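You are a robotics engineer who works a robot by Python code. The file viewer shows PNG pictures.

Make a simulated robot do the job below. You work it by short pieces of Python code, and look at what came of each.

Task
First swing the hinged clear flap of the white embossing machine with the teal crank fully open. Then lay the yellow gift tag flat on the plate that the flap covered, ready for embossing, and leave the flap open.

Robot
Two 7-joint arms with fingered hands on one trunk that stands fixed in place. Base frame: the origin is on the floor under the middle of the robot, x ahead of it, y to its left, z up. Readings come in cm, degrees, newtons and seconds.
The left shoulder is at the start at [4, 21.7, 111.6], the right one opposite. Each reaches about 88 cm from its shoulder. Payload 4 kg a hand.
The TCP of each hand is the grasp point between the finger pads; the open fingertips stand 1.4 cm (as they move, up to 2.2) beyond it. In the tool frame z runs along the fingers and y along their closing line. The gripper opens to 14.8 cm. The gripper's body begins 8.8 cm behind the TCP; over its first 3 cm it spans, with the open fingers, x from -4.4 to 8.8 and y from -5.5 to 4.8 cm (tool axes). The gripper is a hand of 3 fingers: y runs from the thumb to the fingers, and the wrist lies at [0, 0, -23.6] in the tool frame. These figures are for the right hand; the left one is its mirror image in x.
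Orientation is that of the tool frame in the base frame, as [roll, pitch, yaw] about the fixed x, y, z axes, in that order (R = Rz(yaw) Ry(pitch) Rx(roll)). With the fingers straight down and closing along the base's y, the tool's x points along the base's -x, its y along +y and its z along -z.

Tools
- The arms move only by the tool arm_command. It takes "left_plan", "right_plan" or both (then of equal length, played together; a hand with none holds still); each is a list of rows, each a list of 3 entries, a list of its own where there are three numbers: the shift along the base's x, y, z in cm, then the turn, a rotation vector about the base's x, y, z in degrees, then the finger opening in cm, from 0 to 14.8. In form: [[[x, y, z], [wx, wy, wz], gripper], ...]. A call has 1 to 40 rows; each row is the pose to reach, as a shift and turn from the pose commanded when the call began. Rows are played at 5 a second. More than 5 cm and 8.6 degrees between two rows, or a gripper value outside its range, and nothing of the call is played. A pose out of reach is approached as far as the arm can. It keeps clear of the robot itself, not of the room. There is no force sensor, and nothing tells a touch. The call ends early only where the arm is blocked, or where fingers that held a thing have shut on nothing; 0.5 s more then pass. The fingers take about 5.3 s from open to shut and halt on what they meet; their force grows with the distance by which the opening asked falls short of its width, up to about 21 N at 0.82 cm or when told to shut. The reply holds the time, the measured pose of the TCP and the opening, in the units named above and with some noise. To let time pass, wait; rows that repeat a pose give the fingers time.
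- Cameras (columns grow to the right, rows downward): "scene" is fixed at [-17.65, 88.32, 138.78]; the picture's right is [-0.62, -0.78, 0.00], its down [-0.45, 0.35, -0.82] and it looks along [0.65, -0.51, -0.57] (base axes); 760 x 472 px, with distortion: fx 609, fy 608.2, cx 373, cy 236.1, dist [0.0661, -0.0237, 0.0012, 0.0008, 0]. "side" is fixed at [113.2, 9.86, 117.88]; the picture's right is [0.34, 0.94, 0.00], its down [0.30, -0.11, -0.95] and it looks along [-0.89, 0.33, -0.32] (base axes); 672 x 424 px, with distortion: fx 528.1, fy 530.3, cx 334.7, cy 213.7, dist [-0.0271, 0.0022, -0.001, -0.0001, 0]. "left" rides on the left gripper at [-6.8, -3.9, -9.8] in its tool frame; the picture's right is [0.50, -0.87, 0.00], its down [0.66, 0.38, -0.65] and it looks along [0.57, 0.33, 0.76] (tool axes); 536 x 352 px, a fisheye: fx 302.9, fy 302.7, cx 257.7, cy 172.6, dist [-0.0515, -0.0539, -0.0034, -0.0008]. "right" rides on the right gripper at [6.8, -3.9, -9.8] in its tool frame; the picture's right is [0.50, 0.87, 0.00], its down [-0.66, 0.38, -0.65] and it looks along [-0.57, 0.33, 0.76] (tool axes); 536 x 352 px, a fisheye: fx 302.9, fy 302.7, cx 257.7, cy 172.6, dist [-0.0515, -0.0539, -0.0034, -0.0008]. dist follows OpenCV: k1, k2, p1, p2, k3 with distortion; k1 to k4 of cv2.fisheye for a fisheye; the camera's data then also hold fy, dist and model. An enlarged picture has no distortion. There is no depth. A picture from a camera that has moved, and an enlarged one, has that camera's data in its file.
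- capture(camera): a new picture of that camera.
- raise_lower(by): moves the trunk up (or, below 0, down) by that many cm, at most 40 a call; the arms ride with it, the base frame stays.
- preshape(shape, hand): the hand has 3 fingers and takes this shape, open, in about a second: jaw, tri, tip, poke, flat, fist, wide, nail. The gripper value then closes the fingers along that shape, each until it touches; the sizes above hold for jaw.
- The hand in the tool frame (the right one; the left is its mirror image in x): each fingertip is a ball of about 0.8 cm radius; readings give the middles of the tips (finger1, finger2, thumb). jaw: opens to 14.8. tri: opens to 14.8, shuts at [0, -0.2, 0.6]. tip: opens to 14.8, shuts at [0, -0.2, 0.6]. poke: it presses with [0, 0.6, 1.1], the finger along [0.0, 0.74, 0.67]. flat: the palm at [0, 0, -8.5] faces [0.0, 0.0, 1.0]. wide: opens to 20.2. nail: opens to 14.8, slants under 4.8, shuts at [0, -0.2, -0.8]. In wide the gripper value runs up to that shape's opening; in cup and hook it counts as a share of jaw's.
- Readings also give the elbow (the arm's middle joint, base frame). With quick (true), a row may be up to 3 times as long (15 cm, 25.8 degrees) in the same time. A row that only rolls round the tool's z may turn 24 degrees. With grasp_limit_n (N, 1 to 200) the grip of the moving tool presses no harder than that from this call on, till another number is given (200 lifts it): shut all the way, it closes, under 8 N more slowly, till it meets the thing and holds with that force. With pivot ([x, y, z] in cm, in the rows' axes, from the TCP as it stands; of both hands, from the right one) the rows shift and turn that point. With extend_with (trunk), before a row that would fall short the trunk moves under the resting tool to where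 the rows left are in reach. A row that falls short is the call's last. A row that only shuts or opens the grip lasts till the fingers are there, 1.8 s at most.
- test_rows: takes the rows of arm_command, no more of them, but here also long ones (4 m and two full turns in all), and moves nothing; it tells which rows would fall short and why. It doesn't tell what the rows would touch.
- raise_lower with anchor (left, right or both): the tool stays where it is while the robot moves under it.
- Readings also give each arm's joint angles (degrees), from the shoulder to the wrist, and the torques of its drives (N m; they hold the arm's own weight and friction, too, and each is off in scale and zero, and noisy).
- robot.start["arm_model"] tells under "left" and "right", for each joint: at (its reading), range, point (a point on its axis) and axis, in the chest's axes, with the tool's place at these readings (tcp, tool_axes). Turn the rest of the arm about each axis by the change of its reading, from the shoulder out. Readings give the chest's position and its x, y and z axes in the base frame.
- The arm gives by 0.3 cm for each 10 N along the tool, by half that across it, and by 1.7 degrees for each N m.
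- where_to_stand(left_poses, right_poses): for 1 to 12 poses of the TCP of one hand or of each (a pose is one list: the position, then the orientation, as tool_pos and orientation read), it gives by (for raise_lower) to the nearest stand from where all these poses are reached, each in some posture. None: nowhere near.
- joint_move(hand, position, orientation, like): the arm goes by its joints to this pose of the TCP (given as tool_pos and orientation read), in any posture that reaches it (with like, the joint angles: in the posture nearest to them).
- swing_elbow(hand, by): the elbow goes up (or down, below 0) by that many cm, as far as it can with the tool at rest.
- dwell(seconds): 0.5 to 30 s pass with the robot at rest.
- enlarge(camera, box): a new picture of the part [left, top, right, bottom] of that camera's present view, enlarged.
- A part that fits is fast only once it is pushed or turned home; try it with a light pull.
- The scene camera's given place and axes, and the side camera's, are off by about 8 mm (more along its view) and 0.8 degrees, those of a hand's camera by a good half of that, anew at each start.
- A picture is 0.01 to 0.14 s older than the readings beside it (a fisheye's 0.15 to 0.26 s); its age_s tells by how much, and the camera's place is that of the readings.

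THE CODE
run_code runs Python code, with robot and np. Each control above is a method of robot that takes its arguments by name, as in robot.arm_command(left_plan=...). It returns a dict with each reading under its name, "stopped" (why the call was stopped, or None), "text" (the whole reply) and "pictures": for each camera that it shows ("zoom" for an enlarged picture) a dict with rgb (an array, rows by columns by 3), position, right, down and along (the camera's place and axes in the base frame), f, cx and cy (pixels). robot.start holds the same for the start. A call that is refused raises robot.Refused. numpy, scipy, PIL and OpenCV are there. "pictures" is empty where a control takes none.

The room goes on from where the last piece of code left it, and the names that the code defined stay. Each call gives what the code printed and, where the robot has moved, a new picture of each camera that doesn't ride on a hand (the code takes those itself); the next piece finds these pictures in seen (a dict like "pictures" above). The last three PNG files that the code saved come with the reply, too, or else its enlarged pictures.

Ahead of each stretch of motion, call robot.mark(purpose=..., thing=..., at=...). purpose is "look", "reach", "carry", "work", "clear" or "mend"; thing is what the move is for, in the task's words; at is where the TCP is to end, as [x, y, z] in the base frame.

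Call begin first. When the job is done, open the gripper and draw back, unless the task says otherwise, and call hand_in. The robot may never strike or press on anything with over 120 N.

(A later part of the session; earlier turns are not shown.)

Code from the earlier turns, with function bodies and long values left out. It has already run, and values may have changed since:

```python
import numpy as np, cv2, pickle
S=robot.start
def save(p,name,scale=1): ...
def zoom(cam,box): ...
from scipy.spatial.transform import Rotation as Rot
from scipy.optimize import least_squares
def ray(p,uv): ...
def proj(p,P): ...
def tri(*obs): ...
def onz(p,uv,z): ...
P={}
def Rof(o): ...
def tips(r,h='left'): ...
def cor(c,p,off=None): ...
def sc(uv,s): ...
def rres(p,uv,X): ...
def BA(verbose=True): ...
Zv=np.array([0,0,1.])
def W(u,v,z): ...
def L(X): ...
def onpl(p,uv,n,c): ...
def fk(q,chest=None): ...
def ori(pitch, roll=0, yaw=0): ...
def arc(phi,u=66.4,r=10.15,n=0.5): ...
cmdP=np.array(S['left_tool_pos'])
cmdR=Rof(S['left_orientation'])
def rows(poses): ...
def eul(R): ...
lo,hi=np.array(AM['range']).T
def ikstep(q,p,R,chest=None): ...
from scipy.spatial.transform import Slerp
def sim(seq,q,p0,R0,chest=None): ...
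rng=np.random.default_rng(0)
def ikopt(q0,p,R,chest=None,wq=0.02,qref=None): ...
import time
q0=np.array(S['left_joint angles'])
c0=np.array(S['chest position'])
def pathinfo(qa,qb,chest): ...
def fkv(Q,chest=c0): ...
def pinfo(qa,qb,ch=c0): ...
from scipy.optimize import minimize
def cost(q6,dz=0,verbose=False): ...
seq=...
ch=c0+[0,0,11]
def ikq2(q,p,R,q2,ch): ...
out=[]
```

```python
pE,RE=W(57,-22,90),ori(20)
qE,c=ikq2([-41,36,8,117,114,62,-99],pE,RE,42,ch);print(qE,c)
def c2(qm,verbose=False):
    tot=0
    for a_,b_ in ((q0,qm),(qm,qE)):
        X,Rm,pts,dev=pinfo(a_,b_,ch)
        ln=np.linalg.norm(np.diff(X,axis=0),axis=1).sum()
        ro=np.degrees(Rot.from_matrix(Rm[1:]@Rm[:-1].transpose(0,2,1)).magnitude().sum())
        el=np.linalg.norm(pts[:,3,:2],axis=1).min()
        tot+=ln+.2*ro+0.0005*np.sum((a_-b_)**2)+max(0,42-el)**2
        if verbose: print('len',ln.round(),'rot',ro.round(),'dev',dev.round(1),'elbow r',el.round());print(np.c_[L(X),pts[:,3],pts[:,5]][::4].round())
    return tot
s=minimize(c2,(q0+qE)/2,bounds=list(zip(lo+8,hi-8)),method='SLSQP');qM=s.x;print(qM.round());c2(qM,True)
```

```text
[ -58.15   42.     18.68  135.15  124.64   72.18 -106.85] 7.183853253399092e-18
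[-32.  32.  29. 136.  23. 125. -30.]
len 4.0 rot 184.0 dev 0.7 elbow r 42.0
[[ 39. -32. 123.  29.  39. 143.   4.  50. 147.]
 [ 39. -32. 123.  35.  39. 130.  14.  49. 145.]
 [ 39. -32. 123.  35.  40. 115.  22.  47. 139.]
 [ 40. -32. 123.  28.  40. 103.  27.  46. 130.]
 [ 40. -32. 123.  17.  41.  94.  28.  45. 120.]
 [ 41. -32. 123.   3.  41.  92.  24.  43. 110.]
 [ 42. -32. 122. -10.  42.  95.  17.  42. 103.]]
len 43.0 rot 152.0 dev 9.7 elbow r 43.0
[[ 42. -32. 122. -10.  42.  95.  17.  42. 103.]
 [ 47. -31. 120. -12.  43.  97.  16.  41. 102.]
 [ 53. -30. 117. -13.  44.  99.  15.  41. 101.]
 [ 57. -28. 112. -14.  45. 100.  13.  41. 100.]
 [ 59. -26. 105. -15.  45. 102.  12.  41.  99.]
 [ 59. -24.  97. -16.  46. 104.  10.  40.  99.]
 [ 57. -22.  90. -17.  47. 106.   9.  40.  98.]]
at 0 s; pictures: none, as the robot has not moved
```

```python
def c2(qm,verbose=False):
    tot=0
    for a_,b_ in ((q0,qm),(qm,qE)):
        X,Rm,pts,dev=pinfo(a_,b_,ch)
        ln=np.linalg.norm(np.diff(X,axis=0),axis=1).sum()
        ro=np.degrees(Rot.from_matrix(Rm[1:]@Rm[:-1].transpose(0,2,1)).magnitude().sum())
        el=np.linalg.norm(pts[:,3,:2],axis=1).min()
        tot+=ln+.45*ro+0.001*np.sum((a_-b_)**2)+max(0,41-el)**2
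        if verbose: print('len',ln.round(),'rot',ro.round(),'dev',dev.round(1),'elbow r',el.round());print(np.c_[L(X),pts[:,3],pts[:,5]][::4].round())
    return tot
c2((q0+qE)/2,True)
s=minimize(c2,(q0+qE)/2,bounds=list(zip(lo+8,hi-8)),method='SLSQP');qM=s.x;print(qM.round());c2(qM,True)
```

```text
len 24.0 rot 163.0 dev 5.8 elbow r 48.0
[[ 39. -32. 123.  29.  39. 143.   4.  50. 147.]
 [ 40. -35. 124.  33.  39. 136.  10.  49. 146.]
 [ 42. -37. 125.  35.  40. 127.  15.  49. 145.]
 [ 44. -38. 128.  35.  41. 119.  20.  48. 141.]
 [ 47. -38. 130.  33.  42. 111.  24.  47. 137.]
 [ 51. -37. 132.  28.  42. 105.  27.  46. 132.]
 [ 55. -34. 133.  22.  43.  99.  29.  45. 126.]]
len 54.0 rot 187.0 dev 13.1 elbow r 45.0
[[ 55. -34. 133.  22.  43.  99.  29.  45. 126.]
 [ 60. -30. 131.  16.  44.  96.  29.  45. 120.]
 [ 64. -26. 126.   8.  44.  94.  27.  44. 114.]
 [ 66. -22. 119.   1.  45.  94.  25.  43. 108.]
 [ 66. -20. 110.  -6.  46.  97.  20.  42. 104.]
 [ 63. -20. 100. -12.  46. 101.  15.  41. 100.]
 [ 57. -22.  90. -17.  47. 106.   9.  40.  98.]]
[-12.  29.  34. 133.  24. 118. -26.]
len 3.0 rot 168.0 dev 0.5 elbow r 41.0
[[ 39. -32. 123.  29.  39. 143.   4.  50. 147.]
 [ 39. -32. 123.  35.  39. 132.  13.  49. 145.]
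 [ 39. -33. 123.  36.  39. 119.  20.  48. 140.]
 [ 39. -33. 123.  32.  40. 107.  26.  47. 133.]
 [ 40. -32. 124.  23.  40.  98.  28.  46. 124.]
 [ 41. -32. 123.  12.  40.  92.  27.  45. 116.]
 [ 41. -32. 123.  -0.  41.  92.  22.  44. 108.]]
len 47.0 rot 166.0 dev 12.1 elbow r 41.0
[[ 41. -32. 123.  -0.  41.  92.  22.  44. 108.]
 [ 48. -32. 123.  -4.  42.  93.  21.  43. 106.]
 [ 54. -30. 120.  -8.  43.  95.  19.  42. 104.]
 [ 58. -28. 115. -11.  44.  97.  17.  42. 102.]
 [ 61. -25. 107. -13.  45. 100.  14.  41. 100.]
 [ 61. -23.  99. -15.  46. 103.  12.  41.  99.]
 [ 57. -22.  90. -17.  47. 106.   9.  40.  98.]]
at 0 s; pictures: none, as the robot has not moved
```

```python
def c3(qm,qE,ch,verbose=False):
    tot=0
    for a_,b_ in ((q0,qm),(qm,qE)):
        X,Rm,pts,dev=pinfo(a_,b_,ch)
        ln=np.linalg.norm(np.diff(X,axis=0),axis=1).sum()
        ro=np.degrees(Rot.from_matrix(Rm[1:]@Rm[:-1].transpose(0,2,1)).magnitude().sum())
        el=np.linalg.norm(pts[:,3,:2],axis=1).min()
        l=L(X);clear=np.minimum(l[:,0]-52,88-l[:,2]).max()
        tot+=ln+.45*ro+0.001*np.sum((a_-b_)**2)+max(0,36-el)**2+max(0,clear)**2+max(0,dev-17)**2+max(0,min(X[0,2],X[-1,2])-X[:,2].min()-3)**2
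        if verbose: print('  len',ln.round(),'rot',ro.round(),'dev',dev.round(1),'elbow r',el.round(),'end',l[-1].round(),L(Rm[-1][:,2]))
    return tot
t0=time.time()
for dz in (11,20):
  ch_=c0+[0,0,dz]
  for roll,g in ((0,[-41,36,8,117,114,62,-99]),(120,[-50,43,18,135,-13,-76,-131])):
    qe,c=ikq2(g,W(57,-22,89),ori(15,roll),38,ch_);print(dz,roll,qe.round(),c)
    res=[minimize(c3,rng.uniform([0,10,30,60,-30,-120,-120],[100,80,139,130,150,150,120]),args=(qe,ch_),bounds=list(zip(lo+8,hi-8)),method='SLSQP') for k in range(8)]
    last=0
    for r_ in sorted(res,key=lambda r:r.fun):
        if r_.fun-last>1: print(round(r_.fun),r_.x.round());c3(r_.x,qe,ch_,True)
        last=r_.fun
print(time.time()-t0)
```

```text
11 0 [ -55.   38.   15.  131.  116.   68. -102.] 2.52426563873773e-27
244 [-13.  20.  39. 134.  29. 102. -19.]
  len 2.0 rot 178.0 dev 0.2 elbow r 36.0 end [ 40. -32. 123.] [-0.19 -0.66  0.72]
  len 47.0 rot 151.0 dev 11.5 elbow r 36.0 end [ 57. -22.  89.] [ 0.97  0.   -0.26]
11 120 [ -55.   38.   15.  131.  -27.  -68. -125.] 7.845903329956746e-28
322 [-29.  30.  77. 109. -46. 118. -60.]
  len 18.0 rot 189.0 dev 5.8 elbow r 42.0 end [ 38. -22. 121.] [-0.39  0.79  0.48]
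  len 55.0 rot 163.0 dev 17.0 elbow r 44.0 end [ 57. -22.  89.] [ 0.97  0.   -0.26]
20 0 [-47.  38.   2. 113. 103.  66. -86.] 1.303875137309647e-19
248 [-16.  20.  42. 130.  24. 102. -11.]
  len 2.0 rot 177.0 dev 0.3 elbow r 36.0 end [ 40. -32. 131.] [-0.23 -0.56  0.8 ]
  len 56.0 rot 149.0 dev 13.3 elbow r 36.0 end [ 57. -22.  89.] [ 0.97  0.   -0.26]
20 120 [ -47.   38.    2.  113.  -41.  -66. -110.] 2.8554202854497645e-27
328 [-35.  36.  75. 108. -54. 125. -61.]
  len 22.0 rot 179.0 dev 6.8 elbow r 44.0 end [ 39. -21. 128.] [-0.46  0.83  0.31]
  len 60.0 rot 160.0 dev 17.1 elbow r 47.0 end [ 57. -22.  89.] [ 0.97  0.   -0.26]
10.915982723236084
at 0 s; pictures: none, as the robot has not moved
```

```python
def tst(seq,dz=0):
    r=robot.test_rows(left_plan=rows([(p-Zv*dz,R,g) for p,R,g in seq]));return r
for dz in (5,11,16,21):
    pre=[(W(46,-38,92+dz*.5),ori(65),10),(W(55,-30,84),ori(25),5)]
    r=tst(pre+seq,dz);print(dz,r['text'].split('\n')[0])
print({k:v for k,v in r.items() if k!='pictures'})
sim(pre+seq,q0,cmdP+Zv*21,cmdR,c0+Zv*21)
```

```text
5 left hand would fall short: row 11, 12, 13, 14, 15 (row 11: joint 1, 3 at its end (1 is at the shoulder); short by 22.6 cm and 20.0 degrees; another posture of the arm reaches the last pose; with extend_with the robot looks for a place from which the rows are in reach)
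11 left hand would fall short: row 11, 12, 13, 14, 15 (row 11: joint 1, 3 at its end (1 is at the shoulder); short by 21.8 cm and 19.0 degrees; another posture of the arm reaches the last pose; with extend_with the robot looks for a place from which the rows are in reach)
16 left hand would fall short: row 11, 12, 13, 14, 15 (row 11: joint 1, 3 at its end (1 is at the shoulder); short by 21.7 cm and 19.0 degrees; another posture of the arm reaches the last pose; with extend_with the robot looks for a place from which the rows are in reach)
21 left hand would fall short: row 11, 12, 13, 14, 15, 16 (row 11: joint 1, 3 at its end (1 is at the shoulder); short by 22.3 cm and 19.0 degrees; another posture of the arm reaches the last pose; with extend_with the robot looks for a place from which the rows are in reach)
{'stopped': None, 'text': 'left hand would fall short: row 11, 12, 13, 14, 15, 16 (row 11: joint 1, 3 at its end (1 is at the shoulder); short by 22.3 cm and 19.0 degrees; another posture of the arm reaches the last pose; with extend_with the robot looks for a place from which the rows are in reach)\nleft fingertips at the last pose, as now bent (base frame): [[28.5, 71.8, 56.6], [38.6, 61.8, 56.7], [36.5, 69.8, 68.2]]', 'left hand would fall short': 'row 11, 12, 13, 14, 15, 16 (row 11: joint 1, 3 at its end (1 is at the shoulder); short by 22.3 cm and 19.0 degrees; another posture of the arm reaches the last pose; with extend_with the robot looks for a place from which the rows are in reach)', 'left fingertips at the last pose, as now bent (base frame)': [[28.5, 71.8, 56.6], [38.6, 61.8, 56.7], [36.5, 69.8, 68.2]]}
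[ 46.  -38.  102.5] [112.  54. 103. 133.  89.  94.   2.] 0.0 elbow [ 22.  53. 139.] wrist [ -2.  52. 124.]
[ 55. -30.  84.] [136. 114. 147. 103. 104.  88. -59.] 0.0 elbow [ -6.  54. 119.] wrist [ 2. 45. 94.]
[ 61.  -19.3  82. ] [157. 129. 146.  92. 100.  84. -72.] 0.0 elbow [ -3.  49. 109.] wrist [13. 41. 88.]
[ 65.5 -19.3  80.4] [164. 130. 145.  82. 104.  75. -66.] 0.0 elbow [ -1.  49. 108.] wrist [16. 44. 86.]
[ 66.4  -19.59  81.66] [168. 137. 145.  67.  83.  84. -48.] 0.0 elbow [  1.  45. 105.] wrist [16. 44. 82.]
[ 66.4  -22.68  86.94] [160. 127. 147.  82.  88.  88. -18.] 0.0 elbow [ -2.  50. 110.] wrist [14. 46. 87.]
[ 66.4  -30.    89.56] [151. 119. 147.  83.  89.  92.  36.] 0.0 elbow [ -3.  53. 115.] wrist [ 9. 52. 90.]
[ 66.4  -35.01  87.95] [150. 120. 144.  72.  87.  90.  78.] 0.0 elbow [ -4.  53. 114.] wrist [ 5. 55. 88.]
[ 61. -30.  88.] [145. 119. 146.  91.  88.  97.  82.] 0.0 elbow [ -5.  53. 116.] wrist [ 5. 48. 90.]
[ 62. -15.  85.] [161. 128. 146. 100. 104.  88.  97.] 0.0 elbow [ -1.  49. 109.] wrist [17. 38. 91.]
[74.5  9.  76.5] [170. 147. 147.  81. 141.  74.  58.] 1.215 elbow [  1.  40. 101.] wrist [21. 32. 83.]
[62.   9.  76.5] [170. 147. 147.  89. 126.  84.  61.] 0.761 elbow [  1.  40. 101.] wrist [22. 29. 86.]
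[55.  9. 77.] [170. 147. 138.  81.  91.  92.  78.] 0.682 elbow [  1.  40. 101.] wrist [18. 29. 82.]
[58.5  9.  75. ] [170. 147. 139.  60.  73.  90.  96.] 0.916 elbow [  1.  40. 101.] wrist [14. 37. 76.]
[62. -5. 84.] [170. 144. 147.  92.  95.  86.  88.] 0.072 elbow [  1.  42. 102.] wrist [22. 31. 87.]
[ 72.  -23.   81.5] [166. 123. 147.  77. 116.  60. 121.] 0.0 elbow [  1.  52. 112.] wrist [19. 52. 90.]
at 0 s; pictures: scene, side
```

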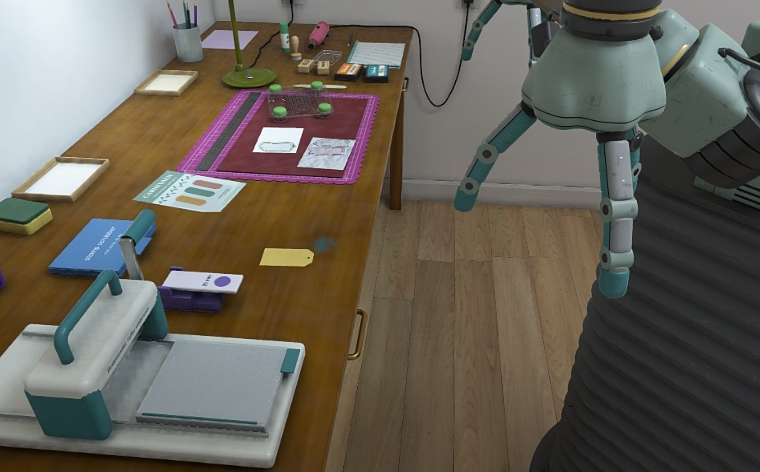

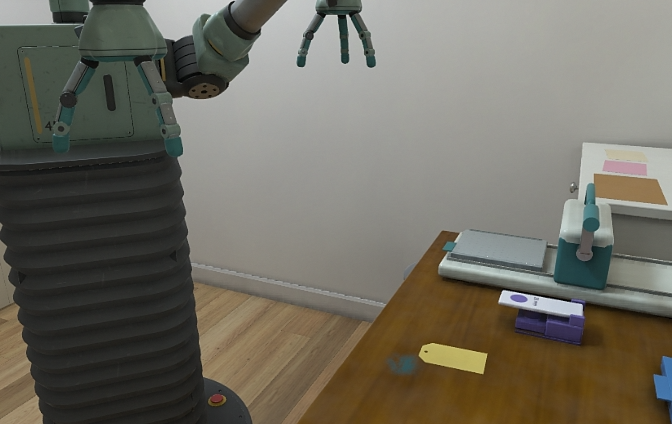

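```python
def simq(seq,q,p0,R0,chest=None):
    for p,R,g in seq:
        sl=Slerp([0,1],Rot.from_matrix([R0,R]))
        for t in np.linspace(0,1,15)[1:]: q,er=ikstep(q,p0+(p-p0)*t,sl(t).as_matrix(),chest)
        p0,R0=p,R
    return q
def rep(a_,b_,ch):
    X,Rm,pts,dev=pinfo(np.array(a_),np.array(b_),ch)
    ln=np.linalg.norm(np.diff(X,axis=0),axis=1).sum()
    ro=np.degrees(Rot.from_matrix(Rm[1:]@Rm[:-1].transpose(0,2,1)).magnitude().sum())
    print(np.round(a_),np.round(b_),'len',ln.round(),'rot',ro.round(),'dev',dev.round(1));print(np.c_[L(X),L(Rm[:,:,2])*10,pts[:,3]][::6].round())
dz=14;ch=c0+Zv*dz
for mid in [(W(46,-38,99),ori(65),0),(W(48,-36,96),ori(45),0),(W(50,-34,93),ori(40),0),(W(52,-34,100),ori(25),0)]:
    qm=simq([mid],q0,cmdP+Zv*dz,cmdR,ch)
    for q2 in (50,65):
        qe,c=ikq2([-41,36,8,117,114,62,-99],W(58,-21,85),ori(15),q2,ch);rep(qm,qe,ch)
qm=simq([(W(46,-38,99),ori(65),0),(W(55,-30,84),ori(25),5)]+seq[:7],q0,cmdP+Zv*dz,cmdR,ch)
for q2 in (30,45):
    qe,c=ikq2([18,19,-6,81,136,73,37],W(64,5,84),ori(30,180),q2,ch);rep(qm,qe,ch)
```

```text
[118.  51.  95. 134.  83.  95.   4.] [-46.  50.  -7. 117. 103.  82. -87.] len 152.0 rot 330.0 dev 48.2
[[ 46. -38.  99.   4.  -0.  -9.  22.  52. 135.]
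 [ 38. -57. 123.   0.  -8.  -5.  24.  52. 122.]
 [ 55. -44. 146.   2.  -9.   3.  18.  51. 109.]
 [ 72. -20. 127.   8.  -3.   5.   5.  50. 103.]
 [ 58. -21.  85.  10.   0.  -3. -11.  49. 107.]]
[118.  51.  95. 134.  83.  95.   4.] [-37.  65. -29. 117.  99. 102. -83.] len 165.0 rot 332.0 dev 52.7
[[ 46. -38.  99.   4.  -0.  -9.  22.  52. 135.]
 [ 38. -58. 126.   0.  -9.  -5.  23.  53. 123.]
 [ 55. -40. 150.   2.  -9.   4.  17.  54. 114.]
 [ 73. -14. 128.   8.  -3.   5.   7.  54. 108.]
 [ 58. -21.  85.  10.   0.  -3.  -4.  54. 111.]]
[131.  66. 101. 138.  93. 110. -28.] [-46.  50.  -7. 117. 103.  82. -87.] len 171.0 rot 341.0 dev 53.7
[[ 48. -36.  96.   7.  -0.  -7.  13.  56. 133.]
 [ 34. -60. 119.   2.  -8.  -6.  18.  55. 126.]
 [ 50. -48. 148.   2. -10.   3.  17.  54. 114.]
 [ 72. -21. 131.   8.  -4.   5.   6.  52. 105.]
 [ 58. -21.  85.  10.   0.  -3. -11.  49. 107.]]
[131.  66. 101. 138.  93. 110. -28.] [-37.  65. -29. 117.  99. 102. -83.] len 184.0 rot 342.0 dev 57.9
[[ 48. -36.  96.   7.  -0.  -7.  13.  56. 133.]
 [ 33. -61. 122.   2.  -8.  -6.  16.  56. 127.]
 [ 50. -45. 153.   2.  -9.   3.  15.  56. 118.]
 [ 73. -16. 132.   8.  -3.   5.   8.  55. 111.]
 [ 58. -21.  85.  10.   0.  -3.  -4.  54. 111.]]
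[124.  71. 117. 136.  98. 114. -36.] [-46.  50.  -7. 117. 103.  82. -87.] len 177.0 rot 345.0 dev 56.7
[[ 50. -34.  93.   8.   0.  -6.  12.  57. 130.]
 [ 34. -61. 114.   2.  -7.  -7.  16.  56. 124.]
 [ 48. -52. 146.   1. -10.   2.  15.  55. 114.]
 [ 72. -23. 132.   7.  -4.   5.   5.  52. 106.]
 [ 58. -21.  85.  10.   0.  -3. -11.  49. 107.]]
[124.  71. 117. 136.  98. 114. -36.] [-37.  65. -29. 117.  99. 102. -83.] len 191.0 rot 345.0 dev 60.8
[[ 50. -34.  93.   8.   0.  -6.  12.  57. 130.]
 [ 32. -62. 118.   2.  -8.  -6.  14.  57. 125.]
 [ 48. -49. 152.   2.  -9.   3.  14.  56. 119.]
 [ 73. -18. 133.   8.  -4.   5.   8.  55. 112.]
 [ 58. -21.  85.  10.   0.  -3.  -4.  54. 111.]]
[153.  72.  93. 139.  83. 130. -53.] [-46.  50.  -7. 117. 103.  82. -87.] len 172.0 rot 354.0 dev 50.5
[[ 52. -34. 100.   9.   0.  -4.   8.  57. 133.]
 [ 35. -58. 116.   4.  -7.  -7.  15.  56. 129.]
 [ 47. -50. 147.   2. -10.   1.  18.  55. 118.]
 [ 72. -21. 134.   7.  -5.   5.   8.  52. 106.]
 [ 58. -21.  85.  10.   0.  -3. -11.  49. 107.]]
[153.  72.  93. 139.  83. 130. -53.] [-37.  65. -29. 117.  99. 102. -83.] len 186.0 rot 354.0 dev 54.4
[[ 52. -34. 100.   9.   0.  -4.   8.  57. 133.]
 [ 33. -59. 119.   4.  -7.  -6.  13.  57. 130.]
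 [ 46. -48. 152.   2. -10.   2.  15.  56. 121.]
 [ 72. -17. 135.   7.  -4.   5.   9.  55. 112.]
 [ 58. -21.  85.  10.   0.  -3.  -4.  54. 111.]]
[136. 106. 146. 106.  90. 111.  75.] [  4.  30. -21. 109. 123.  96.  44.] len 210.0 rot 342.0 dev 61.4
[[ 61. -30.  88.  10.   0.  -1.  -2.  56. 116.]
 [ 38. -61.  94.   6.  -3.  -7.   3.  58. 125.]
 [ 48. -66. 135.   3.  -9.  -3.  15.  57. 123.]
 [ 79. -27. 135.   8.  -6.   1.  20.  50. 109.]
 [ 64.   5.  84.   9.   0.  -5.   9.  39.  94.]]
[136. 106. 146. 106.  90. 111.  75.] [ 16.  45. -47. 109. 127. 108.  59.] len 233.0 rot 342.0 dev 68.5
[[ 61. -30.  88.  10.   0.  -1.  -2.  56. 116.]
 [ 34. -64.  96.   6.  -4.  -7.   1.  58. 124.]
 [ 45. -66. 143.   3.  -9.  -2.  11.  58. 126.]
 [ 79. -21. 142.   8.  -5.   2.  19.  53. 115.]
 [ 64.   5.  84.   9.   0.  -5.  14.  46. 100.]]
at 0 s; pictures: none, as the robot has not moved
```

```python
def ikq1(q,p,R,q1,ch):
    def f(q):
        x,Rm,pts=fkv(q,ch);return np.r_[(p-x[0])/3,Rot.from_matrix(R@Rm[0].T).as_rotvec()*10,(q[0]-q1)/100]
    s=least_squares(f,q);return s.x,s.cost
for dz in (14,20):
    ch=c0+Zv*dz
    for p,R in [(W(58,-24,85),ori(10)),(W(52,-36,90),ori(20))]:
        q=np.array([-41,36,8,117,114,62,-99.]);print(dz,L(p))
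        for q1 in (-40,-20,0,20,40,60,80):
            q,c=ikq1(q,p,R,q1,ch);print('  ',q.round(),fkv(q,ch)[2][0,3].round())
def c4(x,qE,ch,verbose=False):
    Q=[q0]+list(x.reshape(-1,7))+[qE];tot=0
    for a_,b_ in zip(Q[:-1],Q[1:]):
        X,Rm,pts,dev=pinfo(a_,b_,ch)
        ln=np.linalg.norm(np.diff(X,axis=0),axis=1).sum()
        ro=np.degrees(Rot.from_matrix(Rm[1:]@Rm[:-1].transpose(0,2,1)).magnitude().sum())
        el=np.linalg.norm(pts[:,3,:2],axis=1).min()
        l=L(X);clear=np.minimum(l[:,0]-52,87-l[:,2]).max()
        tot+=ln+.45*ro+0.001*np.sum((a_-b_)**2)+max(0,32-el)**2+max(0,clear)**2+max(0,dev-17)**2+max(0,min(X[0,2],X[-1,2])-X[:,2].min()-3)**2
        if verbose: print(b_.round(),'len',ln.round(),'rot',ro.round(),'dev',dev.round(1),'elbow r',el.round(),'end',l[-1].round(),L(Rm[-1][:,2]))
    return tot
for dz in (14,20):
    ch=c0+Zv*dz
    qe,c=ikq2([-41,36,8,117,114,62,-99],W(58,-24,88),ori(10),28,ch)
    for g in ([60,25,115,110,130,110,-10],[85,30,130,120,120,130,0,15,15,75,110,150,70,-70]):
        s=minimize(c4,g,args=(qe,ch),bounds=list(zip(lo+6,hi-6))*(len(g)//7),method='L-BFGS-B');print(dz,s.fun);c4(s.x,qe,ch,True)
```

```text
14 [ 58. -24.  85.]
   [-40.  11.  29. 112. 112.  26. -94.] [-17.  30.  97.]
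   [ -20.  -10.   58.  112.  231.   20. -230.] [-7. 18. 91.]
   [   0.  -17.   83.  112.  234.   48. -263.] [ 4. 14. 90.]
   [  20.  -15.  108.  112.  223.   75. -285.] [15. 15. 91.]
   [  40.   -3.  134.  112.  199.  108. -314.] [26. 22. 96.]
   [  59.   31.  169.  112.  109.  180. -410.] [ 29.  41. 107.]
   [  59.   32.  169.  112.  108.  180. -411.] [ 29.  41. 107.]
14 [ 52. -36.  90.]
   [ -40.   -3.   67.  120.  228.   34. -211.] [-19.  22.  97.]
   [ -20.   -8.   87.  120.  226.   61. -238.] [-8. 20. 91.]
   [  -0.   -5.  107.  120.  214.   89. -262.] [ 3. 21. 89.]
   [  20.    5.  128.  120.  189.  122. -294.] [15. 28. 91.]
   [  37.   23.  146.  120.  122.  180. -366.] [22. 38. 98.]
   [  38.   24.  146.  120.  122.  180. -366.] [22. 38. 98.]
   [  38.   24.  146.  120.  122.  180. -367.] [22. 38. 98.]
20 [ 58. -24.  85.]
   [-40.  21.  14.  98.  87.  42. -69.] [-16.  35. 104.]
   [-20.  -8.  55.  98. -83.  13.  87.] [-7. 19. 97.]
   [   0.  -16.   84.   98. -110.   44.   79.] [ 4. 15. 96.]
   [  20.  -13.  111.   98. -130.   73.   62.] [15. 16. 97.]
   [  40.    2.  143.   98. -163.  111.   31.] [ 25.  25. 102.]
   [  51.   34.  180.   98. -232.  155.  -36.] [ 26.  42. 110.]
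   [  51.   34.  180.   98. -232.  155.  -36.] [ 26.  42. 110.]
20 [ 52. -36.  90.]
   [ -40.   -3.   60.  110.  241.   22. -222.] [-18.  23. 103.]
   [ -20.   -9.   84.  110.  236.   52. -248.] [-8. 19. 97.]
   [  -0.   -7.  107.  110.  221.   80. -270.] [ 3. 20. 95.]
   [  20.    4.  130.  110.  195.  113. -299.] [15. 26. 97.]
   [  40.   31.  159.  110.  121.  169. -377.] [ 22.  41. 106.]
   [  41.   33.  160.  110.  108.  180. -391.] [ 22.  42. 107.]
   [  41.   33.  161.  110.  107.  180. -391.] [ 22.  43. 107.]
14 239.90539011664737
[ -9.  13.  47. 131.  28.  89.  -8.] len 2.0 rot 181.0 dev 0.2 elbow r 32.0 end [ 40. -32. 125.] [-0.21 -0.59  0.78]
[-49.  28.  17. 118. 106.  51. -89.] len 50.0 rot 141.0 dev 11.7 elbow r 32.0 end [ 58. -24.  88.] [ 0.98  0.   -0.17]
14 219.36551961884484
[ 35.  19.  57. 113.   2. 105.  20.] len 2.0 rot 123.0 dev 0.3 elbow r 44.0 end [ 40. -32. 126.] [-0.79 -0.56  0.25]
[-39.  10.  38. 135.  40.  80. -35.] len 7.0 rot 98.0 dev 1.1 elbow r 32.0 end [ 43. -30. 121.] [ 0.37 -0.36  0.85]
[-49.  28.  17. 118. 106.  51. -89.] len 39.0 rot 90.0 dev 5.8 elbow r 34.0 end [ 58. -24.  88.] [ 0.98  0.   -0.17]
20 242.45254815513098
[-11.  13.  49. 128.  24.  89.  -3.] len 2.0 rot 181.0 dev 0.3 elbow r 32.0 end [ 40. -32. 131.] [-0.22 -0.52  0.83]
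[-44.  28.  10. 105.  94.  51. -76.] len 56.0 rot 139.0 dev 12.7 elbow r 32.0 end [ 58. -24.  88.] [ 0.98  0.   -0.17]
20 222.43657250035653
[ 35.  19.  59. 111.  -1. 107.  24.] len 2.0 rot 123.0 dev 0.4 elbow r 44.0 end [ 40. -32. 131.] [-0.81 -0.51  0.29]
[-38.  10.  38. 128.  33.  83. -28.] len 9.0 rot 96.0 dev 1.7 elbow r 32.0 end [ 45. -30. 125.] [ 0.36 -0.3   0.88]
[-44.  28.  10. 105.  94.  51. -76.] len 42.0 rot 90.0 dev 6.2 elbow r 34.0 end [ 58. -24.  88.] [ 0.98  0.   -0.17]
at 0 s; pictures: none, as the robot has not moved
```

```python
ch=c0;out=[]
for u_ in (56,59,62):
  for v_ in (-30,-26,-22):
    for z_ in (92,96,100):
      for pi_ in (-20,-10,0,10):
        for q2 in (25,35):
            p,R=W(u_,v_,z_),ori(pi_)
            q,c=ikq2([-40,30,25,130,110,65,-100],p,R,q2,ch)
            if c>1e-5 or q[3]>141: continue
            X,Rm,pts,dev=pinfo(q0,q,ch)
            out.append((dev,u_,v_,z_,pi_,q,pts[-1,3]))
for o in sorted(out,key=lambda o:o[0])[:40]: print(round(o[0],1),o[1:5],o[5].round(),o[6].round())
```

```text
11.5 (56, -30, 100, -20) [-65.  25.  45. 136.  91.  52. -73.] [-24.  39.  96.]
12.3 (56, -26, 100, -20) [-59.  25.  40. 141.  96.  53. -87.] [-22.  39.  93.]
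12.7 (56, -30, 96, -20) [-63.  25.  38. 130.  81.  55. -68.] [-24.  39.  95.]
12.8 (59, -30, 100, -20) [-58.  25.  48. 133.  99.  43. -77.] [-22.  39.  93.]
13.3 (56, -26, 96, -20) [-58.  25.  34. 135.  85.  55. -79.] [-22.  39.  92.]
13.5 (56, -26, 96, -20) [-65.  35.  28. 135.  79.  73. -82.] [-21.  44.  97.]
13.6 (59, -26, 100, -20) [-51.  25.  43. 137. 104.  45. -90.] [-20.  39.  90.]
13.6 (59, -26, 100, -20) [-61.  35.  38. 137.  94.  63. -87.] [-20.  44.  96.]
13.8 (59, -30, 100, -10) [-61.  25.  55. 139. 128.  41. -98.] [-23.  39.  94.]
13.8 (59, -30, 96, -20) [-57.  25.  42. 127.  86.  46. -68.] [-22.  39.  92.]
13.9 (59, -30, 96, -20) [-66.  35.  36. 127.  82.  65. -71.] [-21.  44.  98.]
14.0 (62, -30, 100, -20) [-62.  35.  45. 129.  96.  55. -76.] [-20.  44.  96.]
14.1 (56, -22, 96, -20) [-51.  25.  28. 138.  87.  57. -90.] [-20.  38.  89.]
14.2 (62, -30, 100, -20) [-49.  25.  51. 129. 108.  34. -82.] [-19.  39.  89.]
14.2 (56, -22, 96, -20) [-57.  35.  23. 138.  81.  74. -92.] [-19.  44.  93.]
14.3 (56, -30, 92, -20) [-60.  25.  33. 124.  72.  58. -63.] [-23.  39.  93.]
14.3 (59, -22, 100, -20) [ -45.   25.   38.  140.  107.   49. -103.] [-17.  39.  87.]
14.4 (59, -22, 100, -20) [-53.  35.  33. 140.  97.  65. -98.] [-18.  44.  92.]
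14.5 (59, -26, 96, -20) [-52.  25.  37. 131.  91.  48. -80.] [-20.  39.  90.]
14.6 (59, -30, 96, -10) [-61.  25.  47. 134. 113.  42. -86.] [-23.  39.  94.]
14.6 (59, -26, 96, -20) [-59.  35.  31. 131.  85.  66. -81.] [-20.  44.  95.]
14.8 (56, -30, 92, -10) [-65.  25.  37. 131.  92.  51. -73.] [-24.  39.  96.]
14.8 (56, -26, 92, -20) [-56.  25.  28. 128.  75.  59. -73.] [-21.  38.  91.]
14.8 (62, -26, 100, -20) [-55.  35.  41. 133. 101.  56. -88.] [-18.  44.  93.]
14.9 (62, -30, 100, -10) [ -51.   25.   57.  135.  144.   35. -113.] [-20.  39.  90.]
14.9 (62, -26, 100, -20) [-44.  25.  46. 133. 113.  38. -95.] [-17.  39.  87.]
15.0 (62, -30, 96, -20) [-50.  25.  45. 123.  91.  38. -70.] [-19.  39.  89.]
15.0 (62, -30, 96, -20) [-60.  35.  38. 123.  87.  58. -70.] [-20.  44.  95.]
15.1 (56, -26, 92, -20) [-61.  35.  22. 128.  72.  75. -78.] [-20.  44.  95.]
15.1 (59, -26, 96, -10) [ -54.   25.   42.  138.  117.   46. -100.] [-21.  39.  91.]
15.2 (59, -26, 96, -10) [-64.  35.  37. 138. 105.  62. -92.] [-21.  44.  97.]
15.2 (59, -22, 96, -20) [-46.  25.  31. 134.  93.  51. -91.] [-18.  39.  87.]
15.2 (56, -26, 92, -10) [-60.  25.  32. 136.  96.  53. -86.] [-23.  39.  93.]
15.3 (59, -30, 92, -20) [-55.  25.  36. 121.  76.  50. -62.] [-21.  39.  91.]
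15.4 (56, -26, 92, -10) [-66.  35.  27. 136.  89.  69. -85.] [-22.  44.  97.]
15.4 (59, -22, 96, -20) [-52.  35.  26. 134.  87.  67. -91.] [-17.  44.  92.]
15.5 (59, -30, 96, 0) [ -62.   25.   55.  139.  144.   42. -110.] [-24.  39.  95.]
15.5 (59, -30, 92, -20) [-62.  35.  29. 121.  75.  68. -67.] [-21.  44.  96.]
15.5 (56, -22, 92, -20) [-50.  25.  23. 131.  77.  60. -83.] [-19.  38.  89.]
15.6 (62, -22, 100, -20) [ -38.   25.   40.  136.  115.   43. -107.] [-14.  39.  85.]
at 0 s; pictures: none, as the robot has not moved
```

```python
for o in sorted(out,key=lambda o:o[0]):
    if o[4]>=0 and o[0]<19: print(round(o[0],1),o[1:5],o[5].round(),o[6].round())
pE,RE=W(59,-24,92),ori(0)
qE,c=ikq2([-50,30,30,130,110,65,-100],pE,RE,32,c0);rep(q0,qE,c0)
for dz in (0,10): print(dz);sim(seq,qE,pE+Zv*dz,RE,c0+Zv*dz)
print(eul(RE))
```

```text
15.5 (59, -30, 96, 0) [ -62.   25.   55.  139.  144.   42. -110.] [-24.  39.  95.]
16.3 (62, -30, 96, 0) [ -52.   25.   57.  135.  159.   40. -127.] [-20.  39.  91.]
16.7 (59, -30, 92, 0) [-61.  25.  47. 135. 129.  41. -99.] [-23.  39.  94.]
16.8 (62, -26, 96, 0) [ -45.   25.   52.  140.  156.   49. -136.] [-17.  39.  88.]
17.0 (59, -26, 92, 0) [ -55.   25.   42.  139.  131.   48. -111.] [-21.  39.  91.]
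17.1 (59, -26, 92, 0) [-64.  35.  37. 139. 117.  60. -98.] [-21.  44.  97.]
17.1 (62, -26, 96, 0) [ -58.   35.   48.  140.  137.   57. -113.] [-19.  44.  95.]
17.4 (59, -30, 92, 10) [ -61.   25.   55.  139.  160.   46. -126.] [-23.  39.  94.]
17.7 (62, -30, 92, 0) [ -53.   25.   50.  131.  142.   37. -111.] [-21.  39.  91.]
17.7 (62, -30, 92, 0) [-66.  35.  44. 131. 122.  50. -90.] [-21.  44.  98.]
18.0 (62, -26, 92, 0) [ -48.   25.   45.  135.  142.   44. -121.] [-18.  39.  88.]
18.1 (62, -26, 92, 0) [ -58.   35.   40.  135.  125.   55. -103.] [-19.  44.  94.]
18.4 (62, -22, 92, 0) [ -41.   25.   39.  138.  139.   52. -129.] [-16.  39.  86.]
18.6 (62, -22, 92, 0) [ -50.   35.   34.  138.  126.   62. -115.] [-17.  44.  91.]
18.9 (62, -26, 92, 10) [ -57.   35.   48.  139.  150.   59. -123.] [-19.  44.  94.]
[125.  24.  46. 121.  10. 116.  72.] [ -57.   32.   36.  141.  122.   59. -108.] len 55.0 rot 334.0 dev 17.2
[[ 39. -32. 112.   0.  -0. -10.  29.  39. 132.]
 [ 43. -38. 114.  -2.  -8.  -6.  36.  40. 108.]
 [ 52. -37. 119.   0. -10.   2.  23.  41.  87.]
 [ 61. -28. 112.   6.  -5.   6.  -0.  42.  81.]
 [ 59. -24.  92.  10.   0.  -0. -20.  43.  93.]]
0
[ 61.  -19.3  82. ] [ -47.   39.   21.  134.  129.   71. -118.] 0.0 elbow [-14.  45.  90.] wrist [13. 41. 88.]
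[ 65.5 -19.3  80.4] [ -41.   42.   20.  125.  132.   67. -115.] 0.0 elbow [-11.  47.  90.] wrist [16. 44. 87.]
[ 66.4  -19.59  81.66] [-34.  29.  22. 117. 113.  48. -92.] 0.0 elbow [-11.  41.  84.] wrist [16. 44. 82.]
[ 66.4  -22.68  86.94] [-38.  29.  33. 124. 129.  45. -69.] 0.0 elbow [-13.  41.  86.] wrist [14. 46. 87.]
[ 66.4  -30.    89.56] [-41.  24.  50. 122. 154.  29. -35.] 0.0 elbow [-16.  39.  86.] wrist [ 9. 52. 90.]
[ 66.4  -35.01  87.95] [-42.  23.  55. 114. 164.  17.  -7.] 0.0 elbow [-17.  38.  86.] wrist [ 5. 55. 88.]
[ 61. -30.  88.] [-46.  17.  52. 129. 164.  31.   4.] 0.0 elbow [-19.  35.  86.] wrist [ 5. 48. 90.]
[ 62. -15.  85.] [-18.   8.  38. 139. 155.  66.   5.] 0.0 elbow [-5. 29. 77.] wrist [17. 38. 91.]
[74.5  9.  76.5] [ 23.   3.  18.  96. 130.  81.   1.] 0.0 elbow [21. 24. 79.] wrist [45. 33. 90.]
[62.   9.  76.5] [ 10.  -9.  13. 118. 119.  88.  -4.] 0.0 elbow [13. 17. 76.] wrist [36. 24. 90.]
[55.  9. 77.] [ -8. -14.   3. 120. 102.  58.  30.] 0.0 elbow [ 2. 13. 76.] wrist [29. 17. 83.]
[58.5  9.  75. ] [ -6.  -7.   2. 102.  76.  49.  69.] 0.0 elbow [ 3. 17. 75.] wrist [31. 19. 75.]
[62. -5. 84.] [-13.  10.  14. 133. 125.  68.  24.] 0.0 elbow [-1. 29. 76.] wrist [24. 31. 88.]
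[ 72.  -23.   81.5] [-30.  36.  36. 116. 164.  55.  36.] 0.001 elbow [-8. 45. 86.] wrist [19. 52. 90.]
10
[ 61.  -19.3  82. ] [ -39.   29.   14.  117.  119.   54. -105.] 0.0 elbow [-14.  40.  95.] wrist [13. 41. 88.]
[ 65.5 -19.3  80.4] [ -33.   33.   13.  108.  121.   51. -102.] 0.0 elbow [-10.  42.  95.] wrist [16. 44. 87.]
[ 66.4  -19.59  81.66] [-28.  22.  19.  97.  87.  38. -65.] 0.0 elbow [-9. 36. 91.] wrist [16. 44. 82.]
[ 66.4  -22.68  86.94] [-34.  25.  25. 107. 102.  37. -40.] 0.0 elbow [-12.  38.  93.] wrist [14. 46. 87.]
[ 66.4  -30.    89.56] [-38.  22.  39. 106. 109.  21.   9.] 0.0 elbow [-15.  37.  94.] wrist [ 9. 52. 90.]
[ 66.4  -35.01  87.95] [-29.  14.  56.  97. 116.  -5.  37.] 0.0 elbow [-12.  33.  90.] wrist [ 5. 55. 88.]
[ 61. -30.  88.] [-43.  14.  42. 114. 126.  18.  42.] 0.0 elbow [-18.  33.  94.] wrist [ 5. 48. 90.]
[ 62. -15.  85.] [-27.  12.  26. 122. 139.  46.  40.] 0.0 elbow [-10.  30.  89.] wrist [17. 38. 91.]
[74.5  9.  76.5] [ 18.   9.   8.  81. 133.  66.  26.] 0.0 elbow [18. 28. 88.] wrist [45. 33. 90.]
[62.   9.  76.5] [  3.  -0.   5. 103. 122.  75.  23.] 0.0 elbow [ 9. 22. 85.] wrist [36. 24. 90.]
[55.  9. 77.] [ -9.  -7.  -1. 100.  90.  56.  59.] 0.0 elbow [ 1. 17. 85.] wrist [29. 17. 83.]
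[58.5  9.  75. ] [-3.  0. -7. 78. 62. 63. 92.] 0.0 elbow [ 5. 22. 85.] wrist [31. 19. 75.]
[62. -5. 84.] [-18.  12.   7. 116. 111.  56.  54.] 0.0 elbow [-4. 30. 87.] wrist [24. 31. 88.]
[ 72.  -23.   81.5] [-30.  39.  20. 100. 144.  43.  67.] 0.0 elbow [-8. 45. 96.] wrist [19. 52. 90.]
[90.00000000000001, 0.0, 135.40000000000003]
at 0 s; pictures: none, as the robot has not moved
```

```python
pE,RE=W(60,-25,92),ori(0)
qE,c=ikq2([-50,30,30,130,110,65,-100],pE,RE,35,c0);rep(q0,qE,c0)
robot.mark(purpose='reach',thing='hinged clear flap',at=list(map(float,W(66.4,-19.4,80.7))))
r=robot.joint_move(hand='left',position=list(map(float,pE)),orientation=eul(RE),like=list(map(float,qE)))
print(r['text'])
cmdP,cmdR=pE,RE
lp=robot.capture(camera='left')['pictures']['left'];save(lp,'a.png',2)
```

```text
[125.  24.  46. 121.  10. 116.  72.] [ -60.   35.   37.  138.  120.   60. -103.] len 57.0 rot 333.0 dev 17.5
[[ 39. -32. 112.   0.  -0. -10.  29.  39. 132.]
 [ 43. -38. 115.  -2.  -8.  -6.  35.  40. 108.]
 [ 51. -38. 119.  -0. -10.   2.  22.  41.  87.]
 [ 62. -29. 113.   6.  -5.   6.  -1.  43.  82.]
 [ 60. -25.  92.  10.   0.  -0. -20.  44.  95.]]
t: 7.8
left_tool_pos: [24.34, 60.24, 92.05]
left_orientation: [89.9, 0.1, 135.2]
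left_gripper_width: 14.81
left_shape: jaw
left_fingertips: [[-7.09, 4.06, 0.61], [7.1, 4.14, 0.63], [0.03, -8.2, 0.6]]
left_joint angles: [-60.7, 34.6, 37.2, 138.9, 120.0, 59.7, -102.4]
left_joint torques: [-5.09, 4.94, 6.38, 3.53, -0.61, -0.03, -0.05]
left_elbow: [-20.63, 44.16, 95.27]
right_tool_pos: [44.3, 8.92, 106.21]
right_orientation: [-179.9, -0.2, -180.0]
right_gripper_width: 14.79
right_shape: jaw
right_fingertips: [[7.08, 4.14, 0.6], [-7.15, 4.16, 0.55], [0.01, -8.17, 0.58]]
right_joint angles: [111.0, -1.0, -84.8, 79.5, -111.8, 121.5, 131.1]
right_joint torques: [17.09, 5.25, 6.74, -1.87, 0.08, 0.12, -0.12]
right_elbow: [37.82, -18.03, 125.16]
trunk travel left (down, up): [-28.6, 21.9]
chest position: [0.25, 0.3, 111.52]
chest axes: [[1.0, 0.0, -0.0023], [0.0, 1.0, -0.0021], [0.0023, 0.0021, 1.0]]
at 8 s; pictures: scene, side, a.png
```

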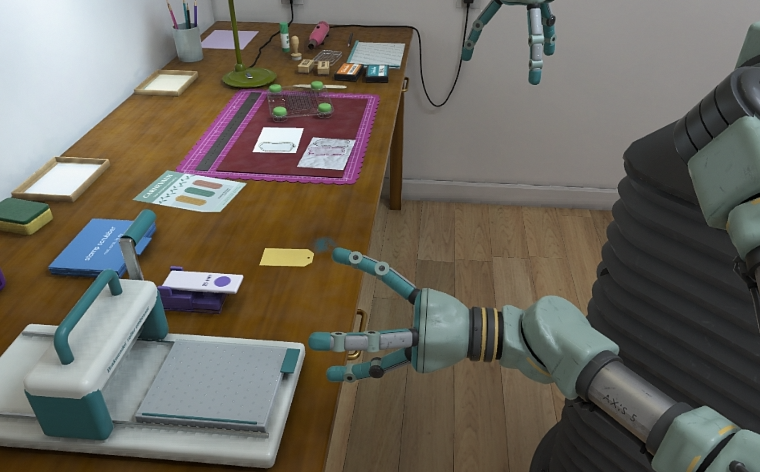

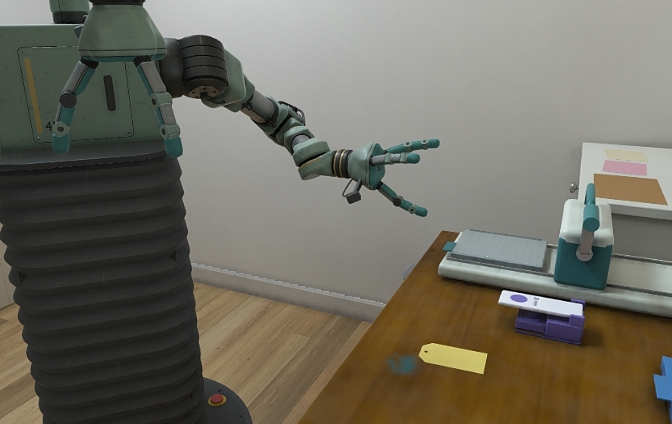

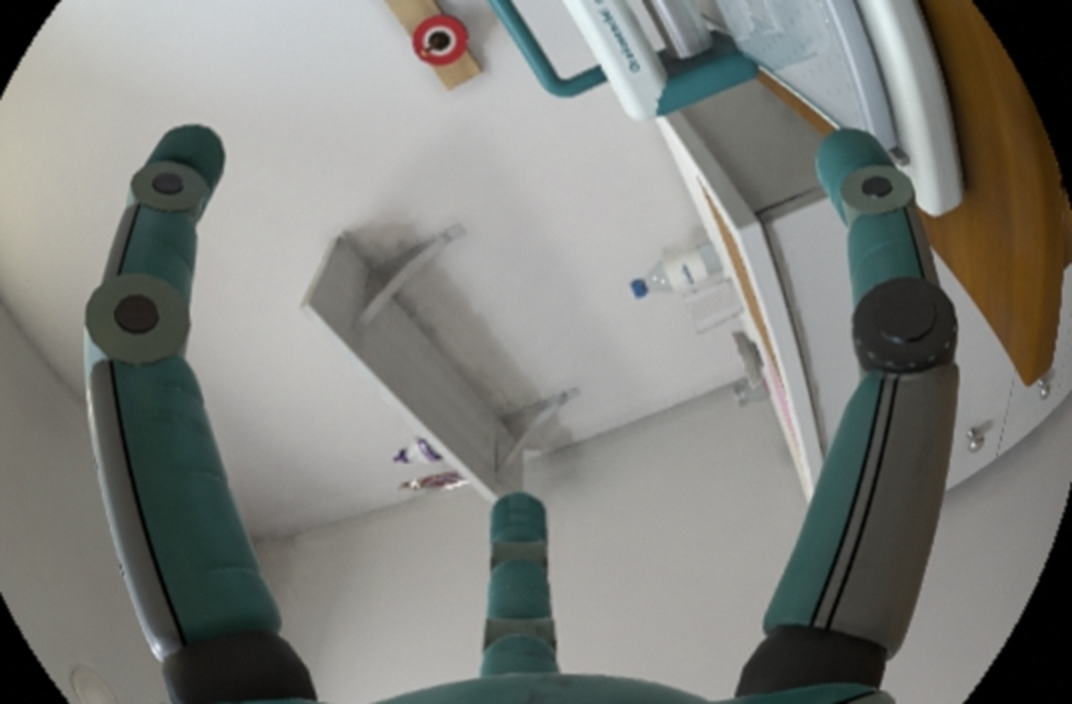

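```python
r1=r
for dz in (0,6,12):
    print(dz,tst(seq,dz)['text'].split('\n')[0])
print(tst(seq[:6]+[(arc(150),ori(0,150),2.5),(arc(180),ori(0,180),2.5)])['text'].split('\n')[0])
def draw(c,p,pts,name,s=1,rad=0.8,extra=None):
    q=cor(c,p);im=cv2.resize(p['rgb'],None,fx=s,fy=s,interpolation=cv2.INTER_CUBIC)
    for X in pts:
        d=X-q['position'];d/=np.linalg.norm(d);e1=np.cross(d,Zv);e1/=np.linalg.norm(e1);e2=np.cross(d,e1)
        th=np.linspace(0,2*np.pi,40)[:,None]
        uv=(proj(q,X+rad*(np.cos(th)*e1+np.sin(th)*e2))+.5)*s-.5
        cv2.polylines(im,[np.int32(uv*16)],True,(255,0,0),1,cv2.LINE_AA,4)
        print(c,((proj(q,X)[0]+.5)*s-.5).round(1))
    if extra is not None:
        for uv in (proj(q,extra)+.5)*s-.5: cv2.circle(im,tuple(np.int32(uv.round()).tolist()),2,(255,0,255),-1)
    save(im,name)
H5=zoom('scene',[280,320,400,395]);H6=zoom('side',[335,130,485,225]);H7=zoom('scene',[270,220,390,295])
draw('scene',H5,tips(r1),'a.png',1.5,extra=list(P.values()));draw('side',H6,tips(r1),'b.png',2);draw('scene',H7,tips(r1),'c.png',1.5,extra=list(P.values()))
```

```text
0 left hand would fall short: row 11 (row 11: the arm would meet the robot's body; short by 1.7 cm and 5.0 degrees; another posture of the arm reaches the last pose; with extend_with the robot looks for a place from which the rows are in reach)
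6 left hand would fall short: row 11 (row 11: the arm would meet the robot's body; short by 2.4 cm and 10.0 degrees; another posture of the arm reaches the last pose; with extend_with the robot looks for a place from which the rows are in reach)
12 left hand would fall short: row 11 (row 11: the arm would meet the robot's body; short by 1.6 cm and 5.0 degrees; another posture of the arm reaches the last pose; with extend_with the robot looks for a place from which the rows are in reach)
every row is in reach
scene [ 543.8 -610.5]
scene [326.4 188.4]
scene [490.6 503.8]
side [730.8 244.7]
side [909.8 110.4]
side [799.2 716.2]
scene [638.3 337. ]
scene [ 422.5 1129.9]
scene [ 585.5 1443. ]
at 8 s; pictures: scene, side, a.png, b.png, c.png
```

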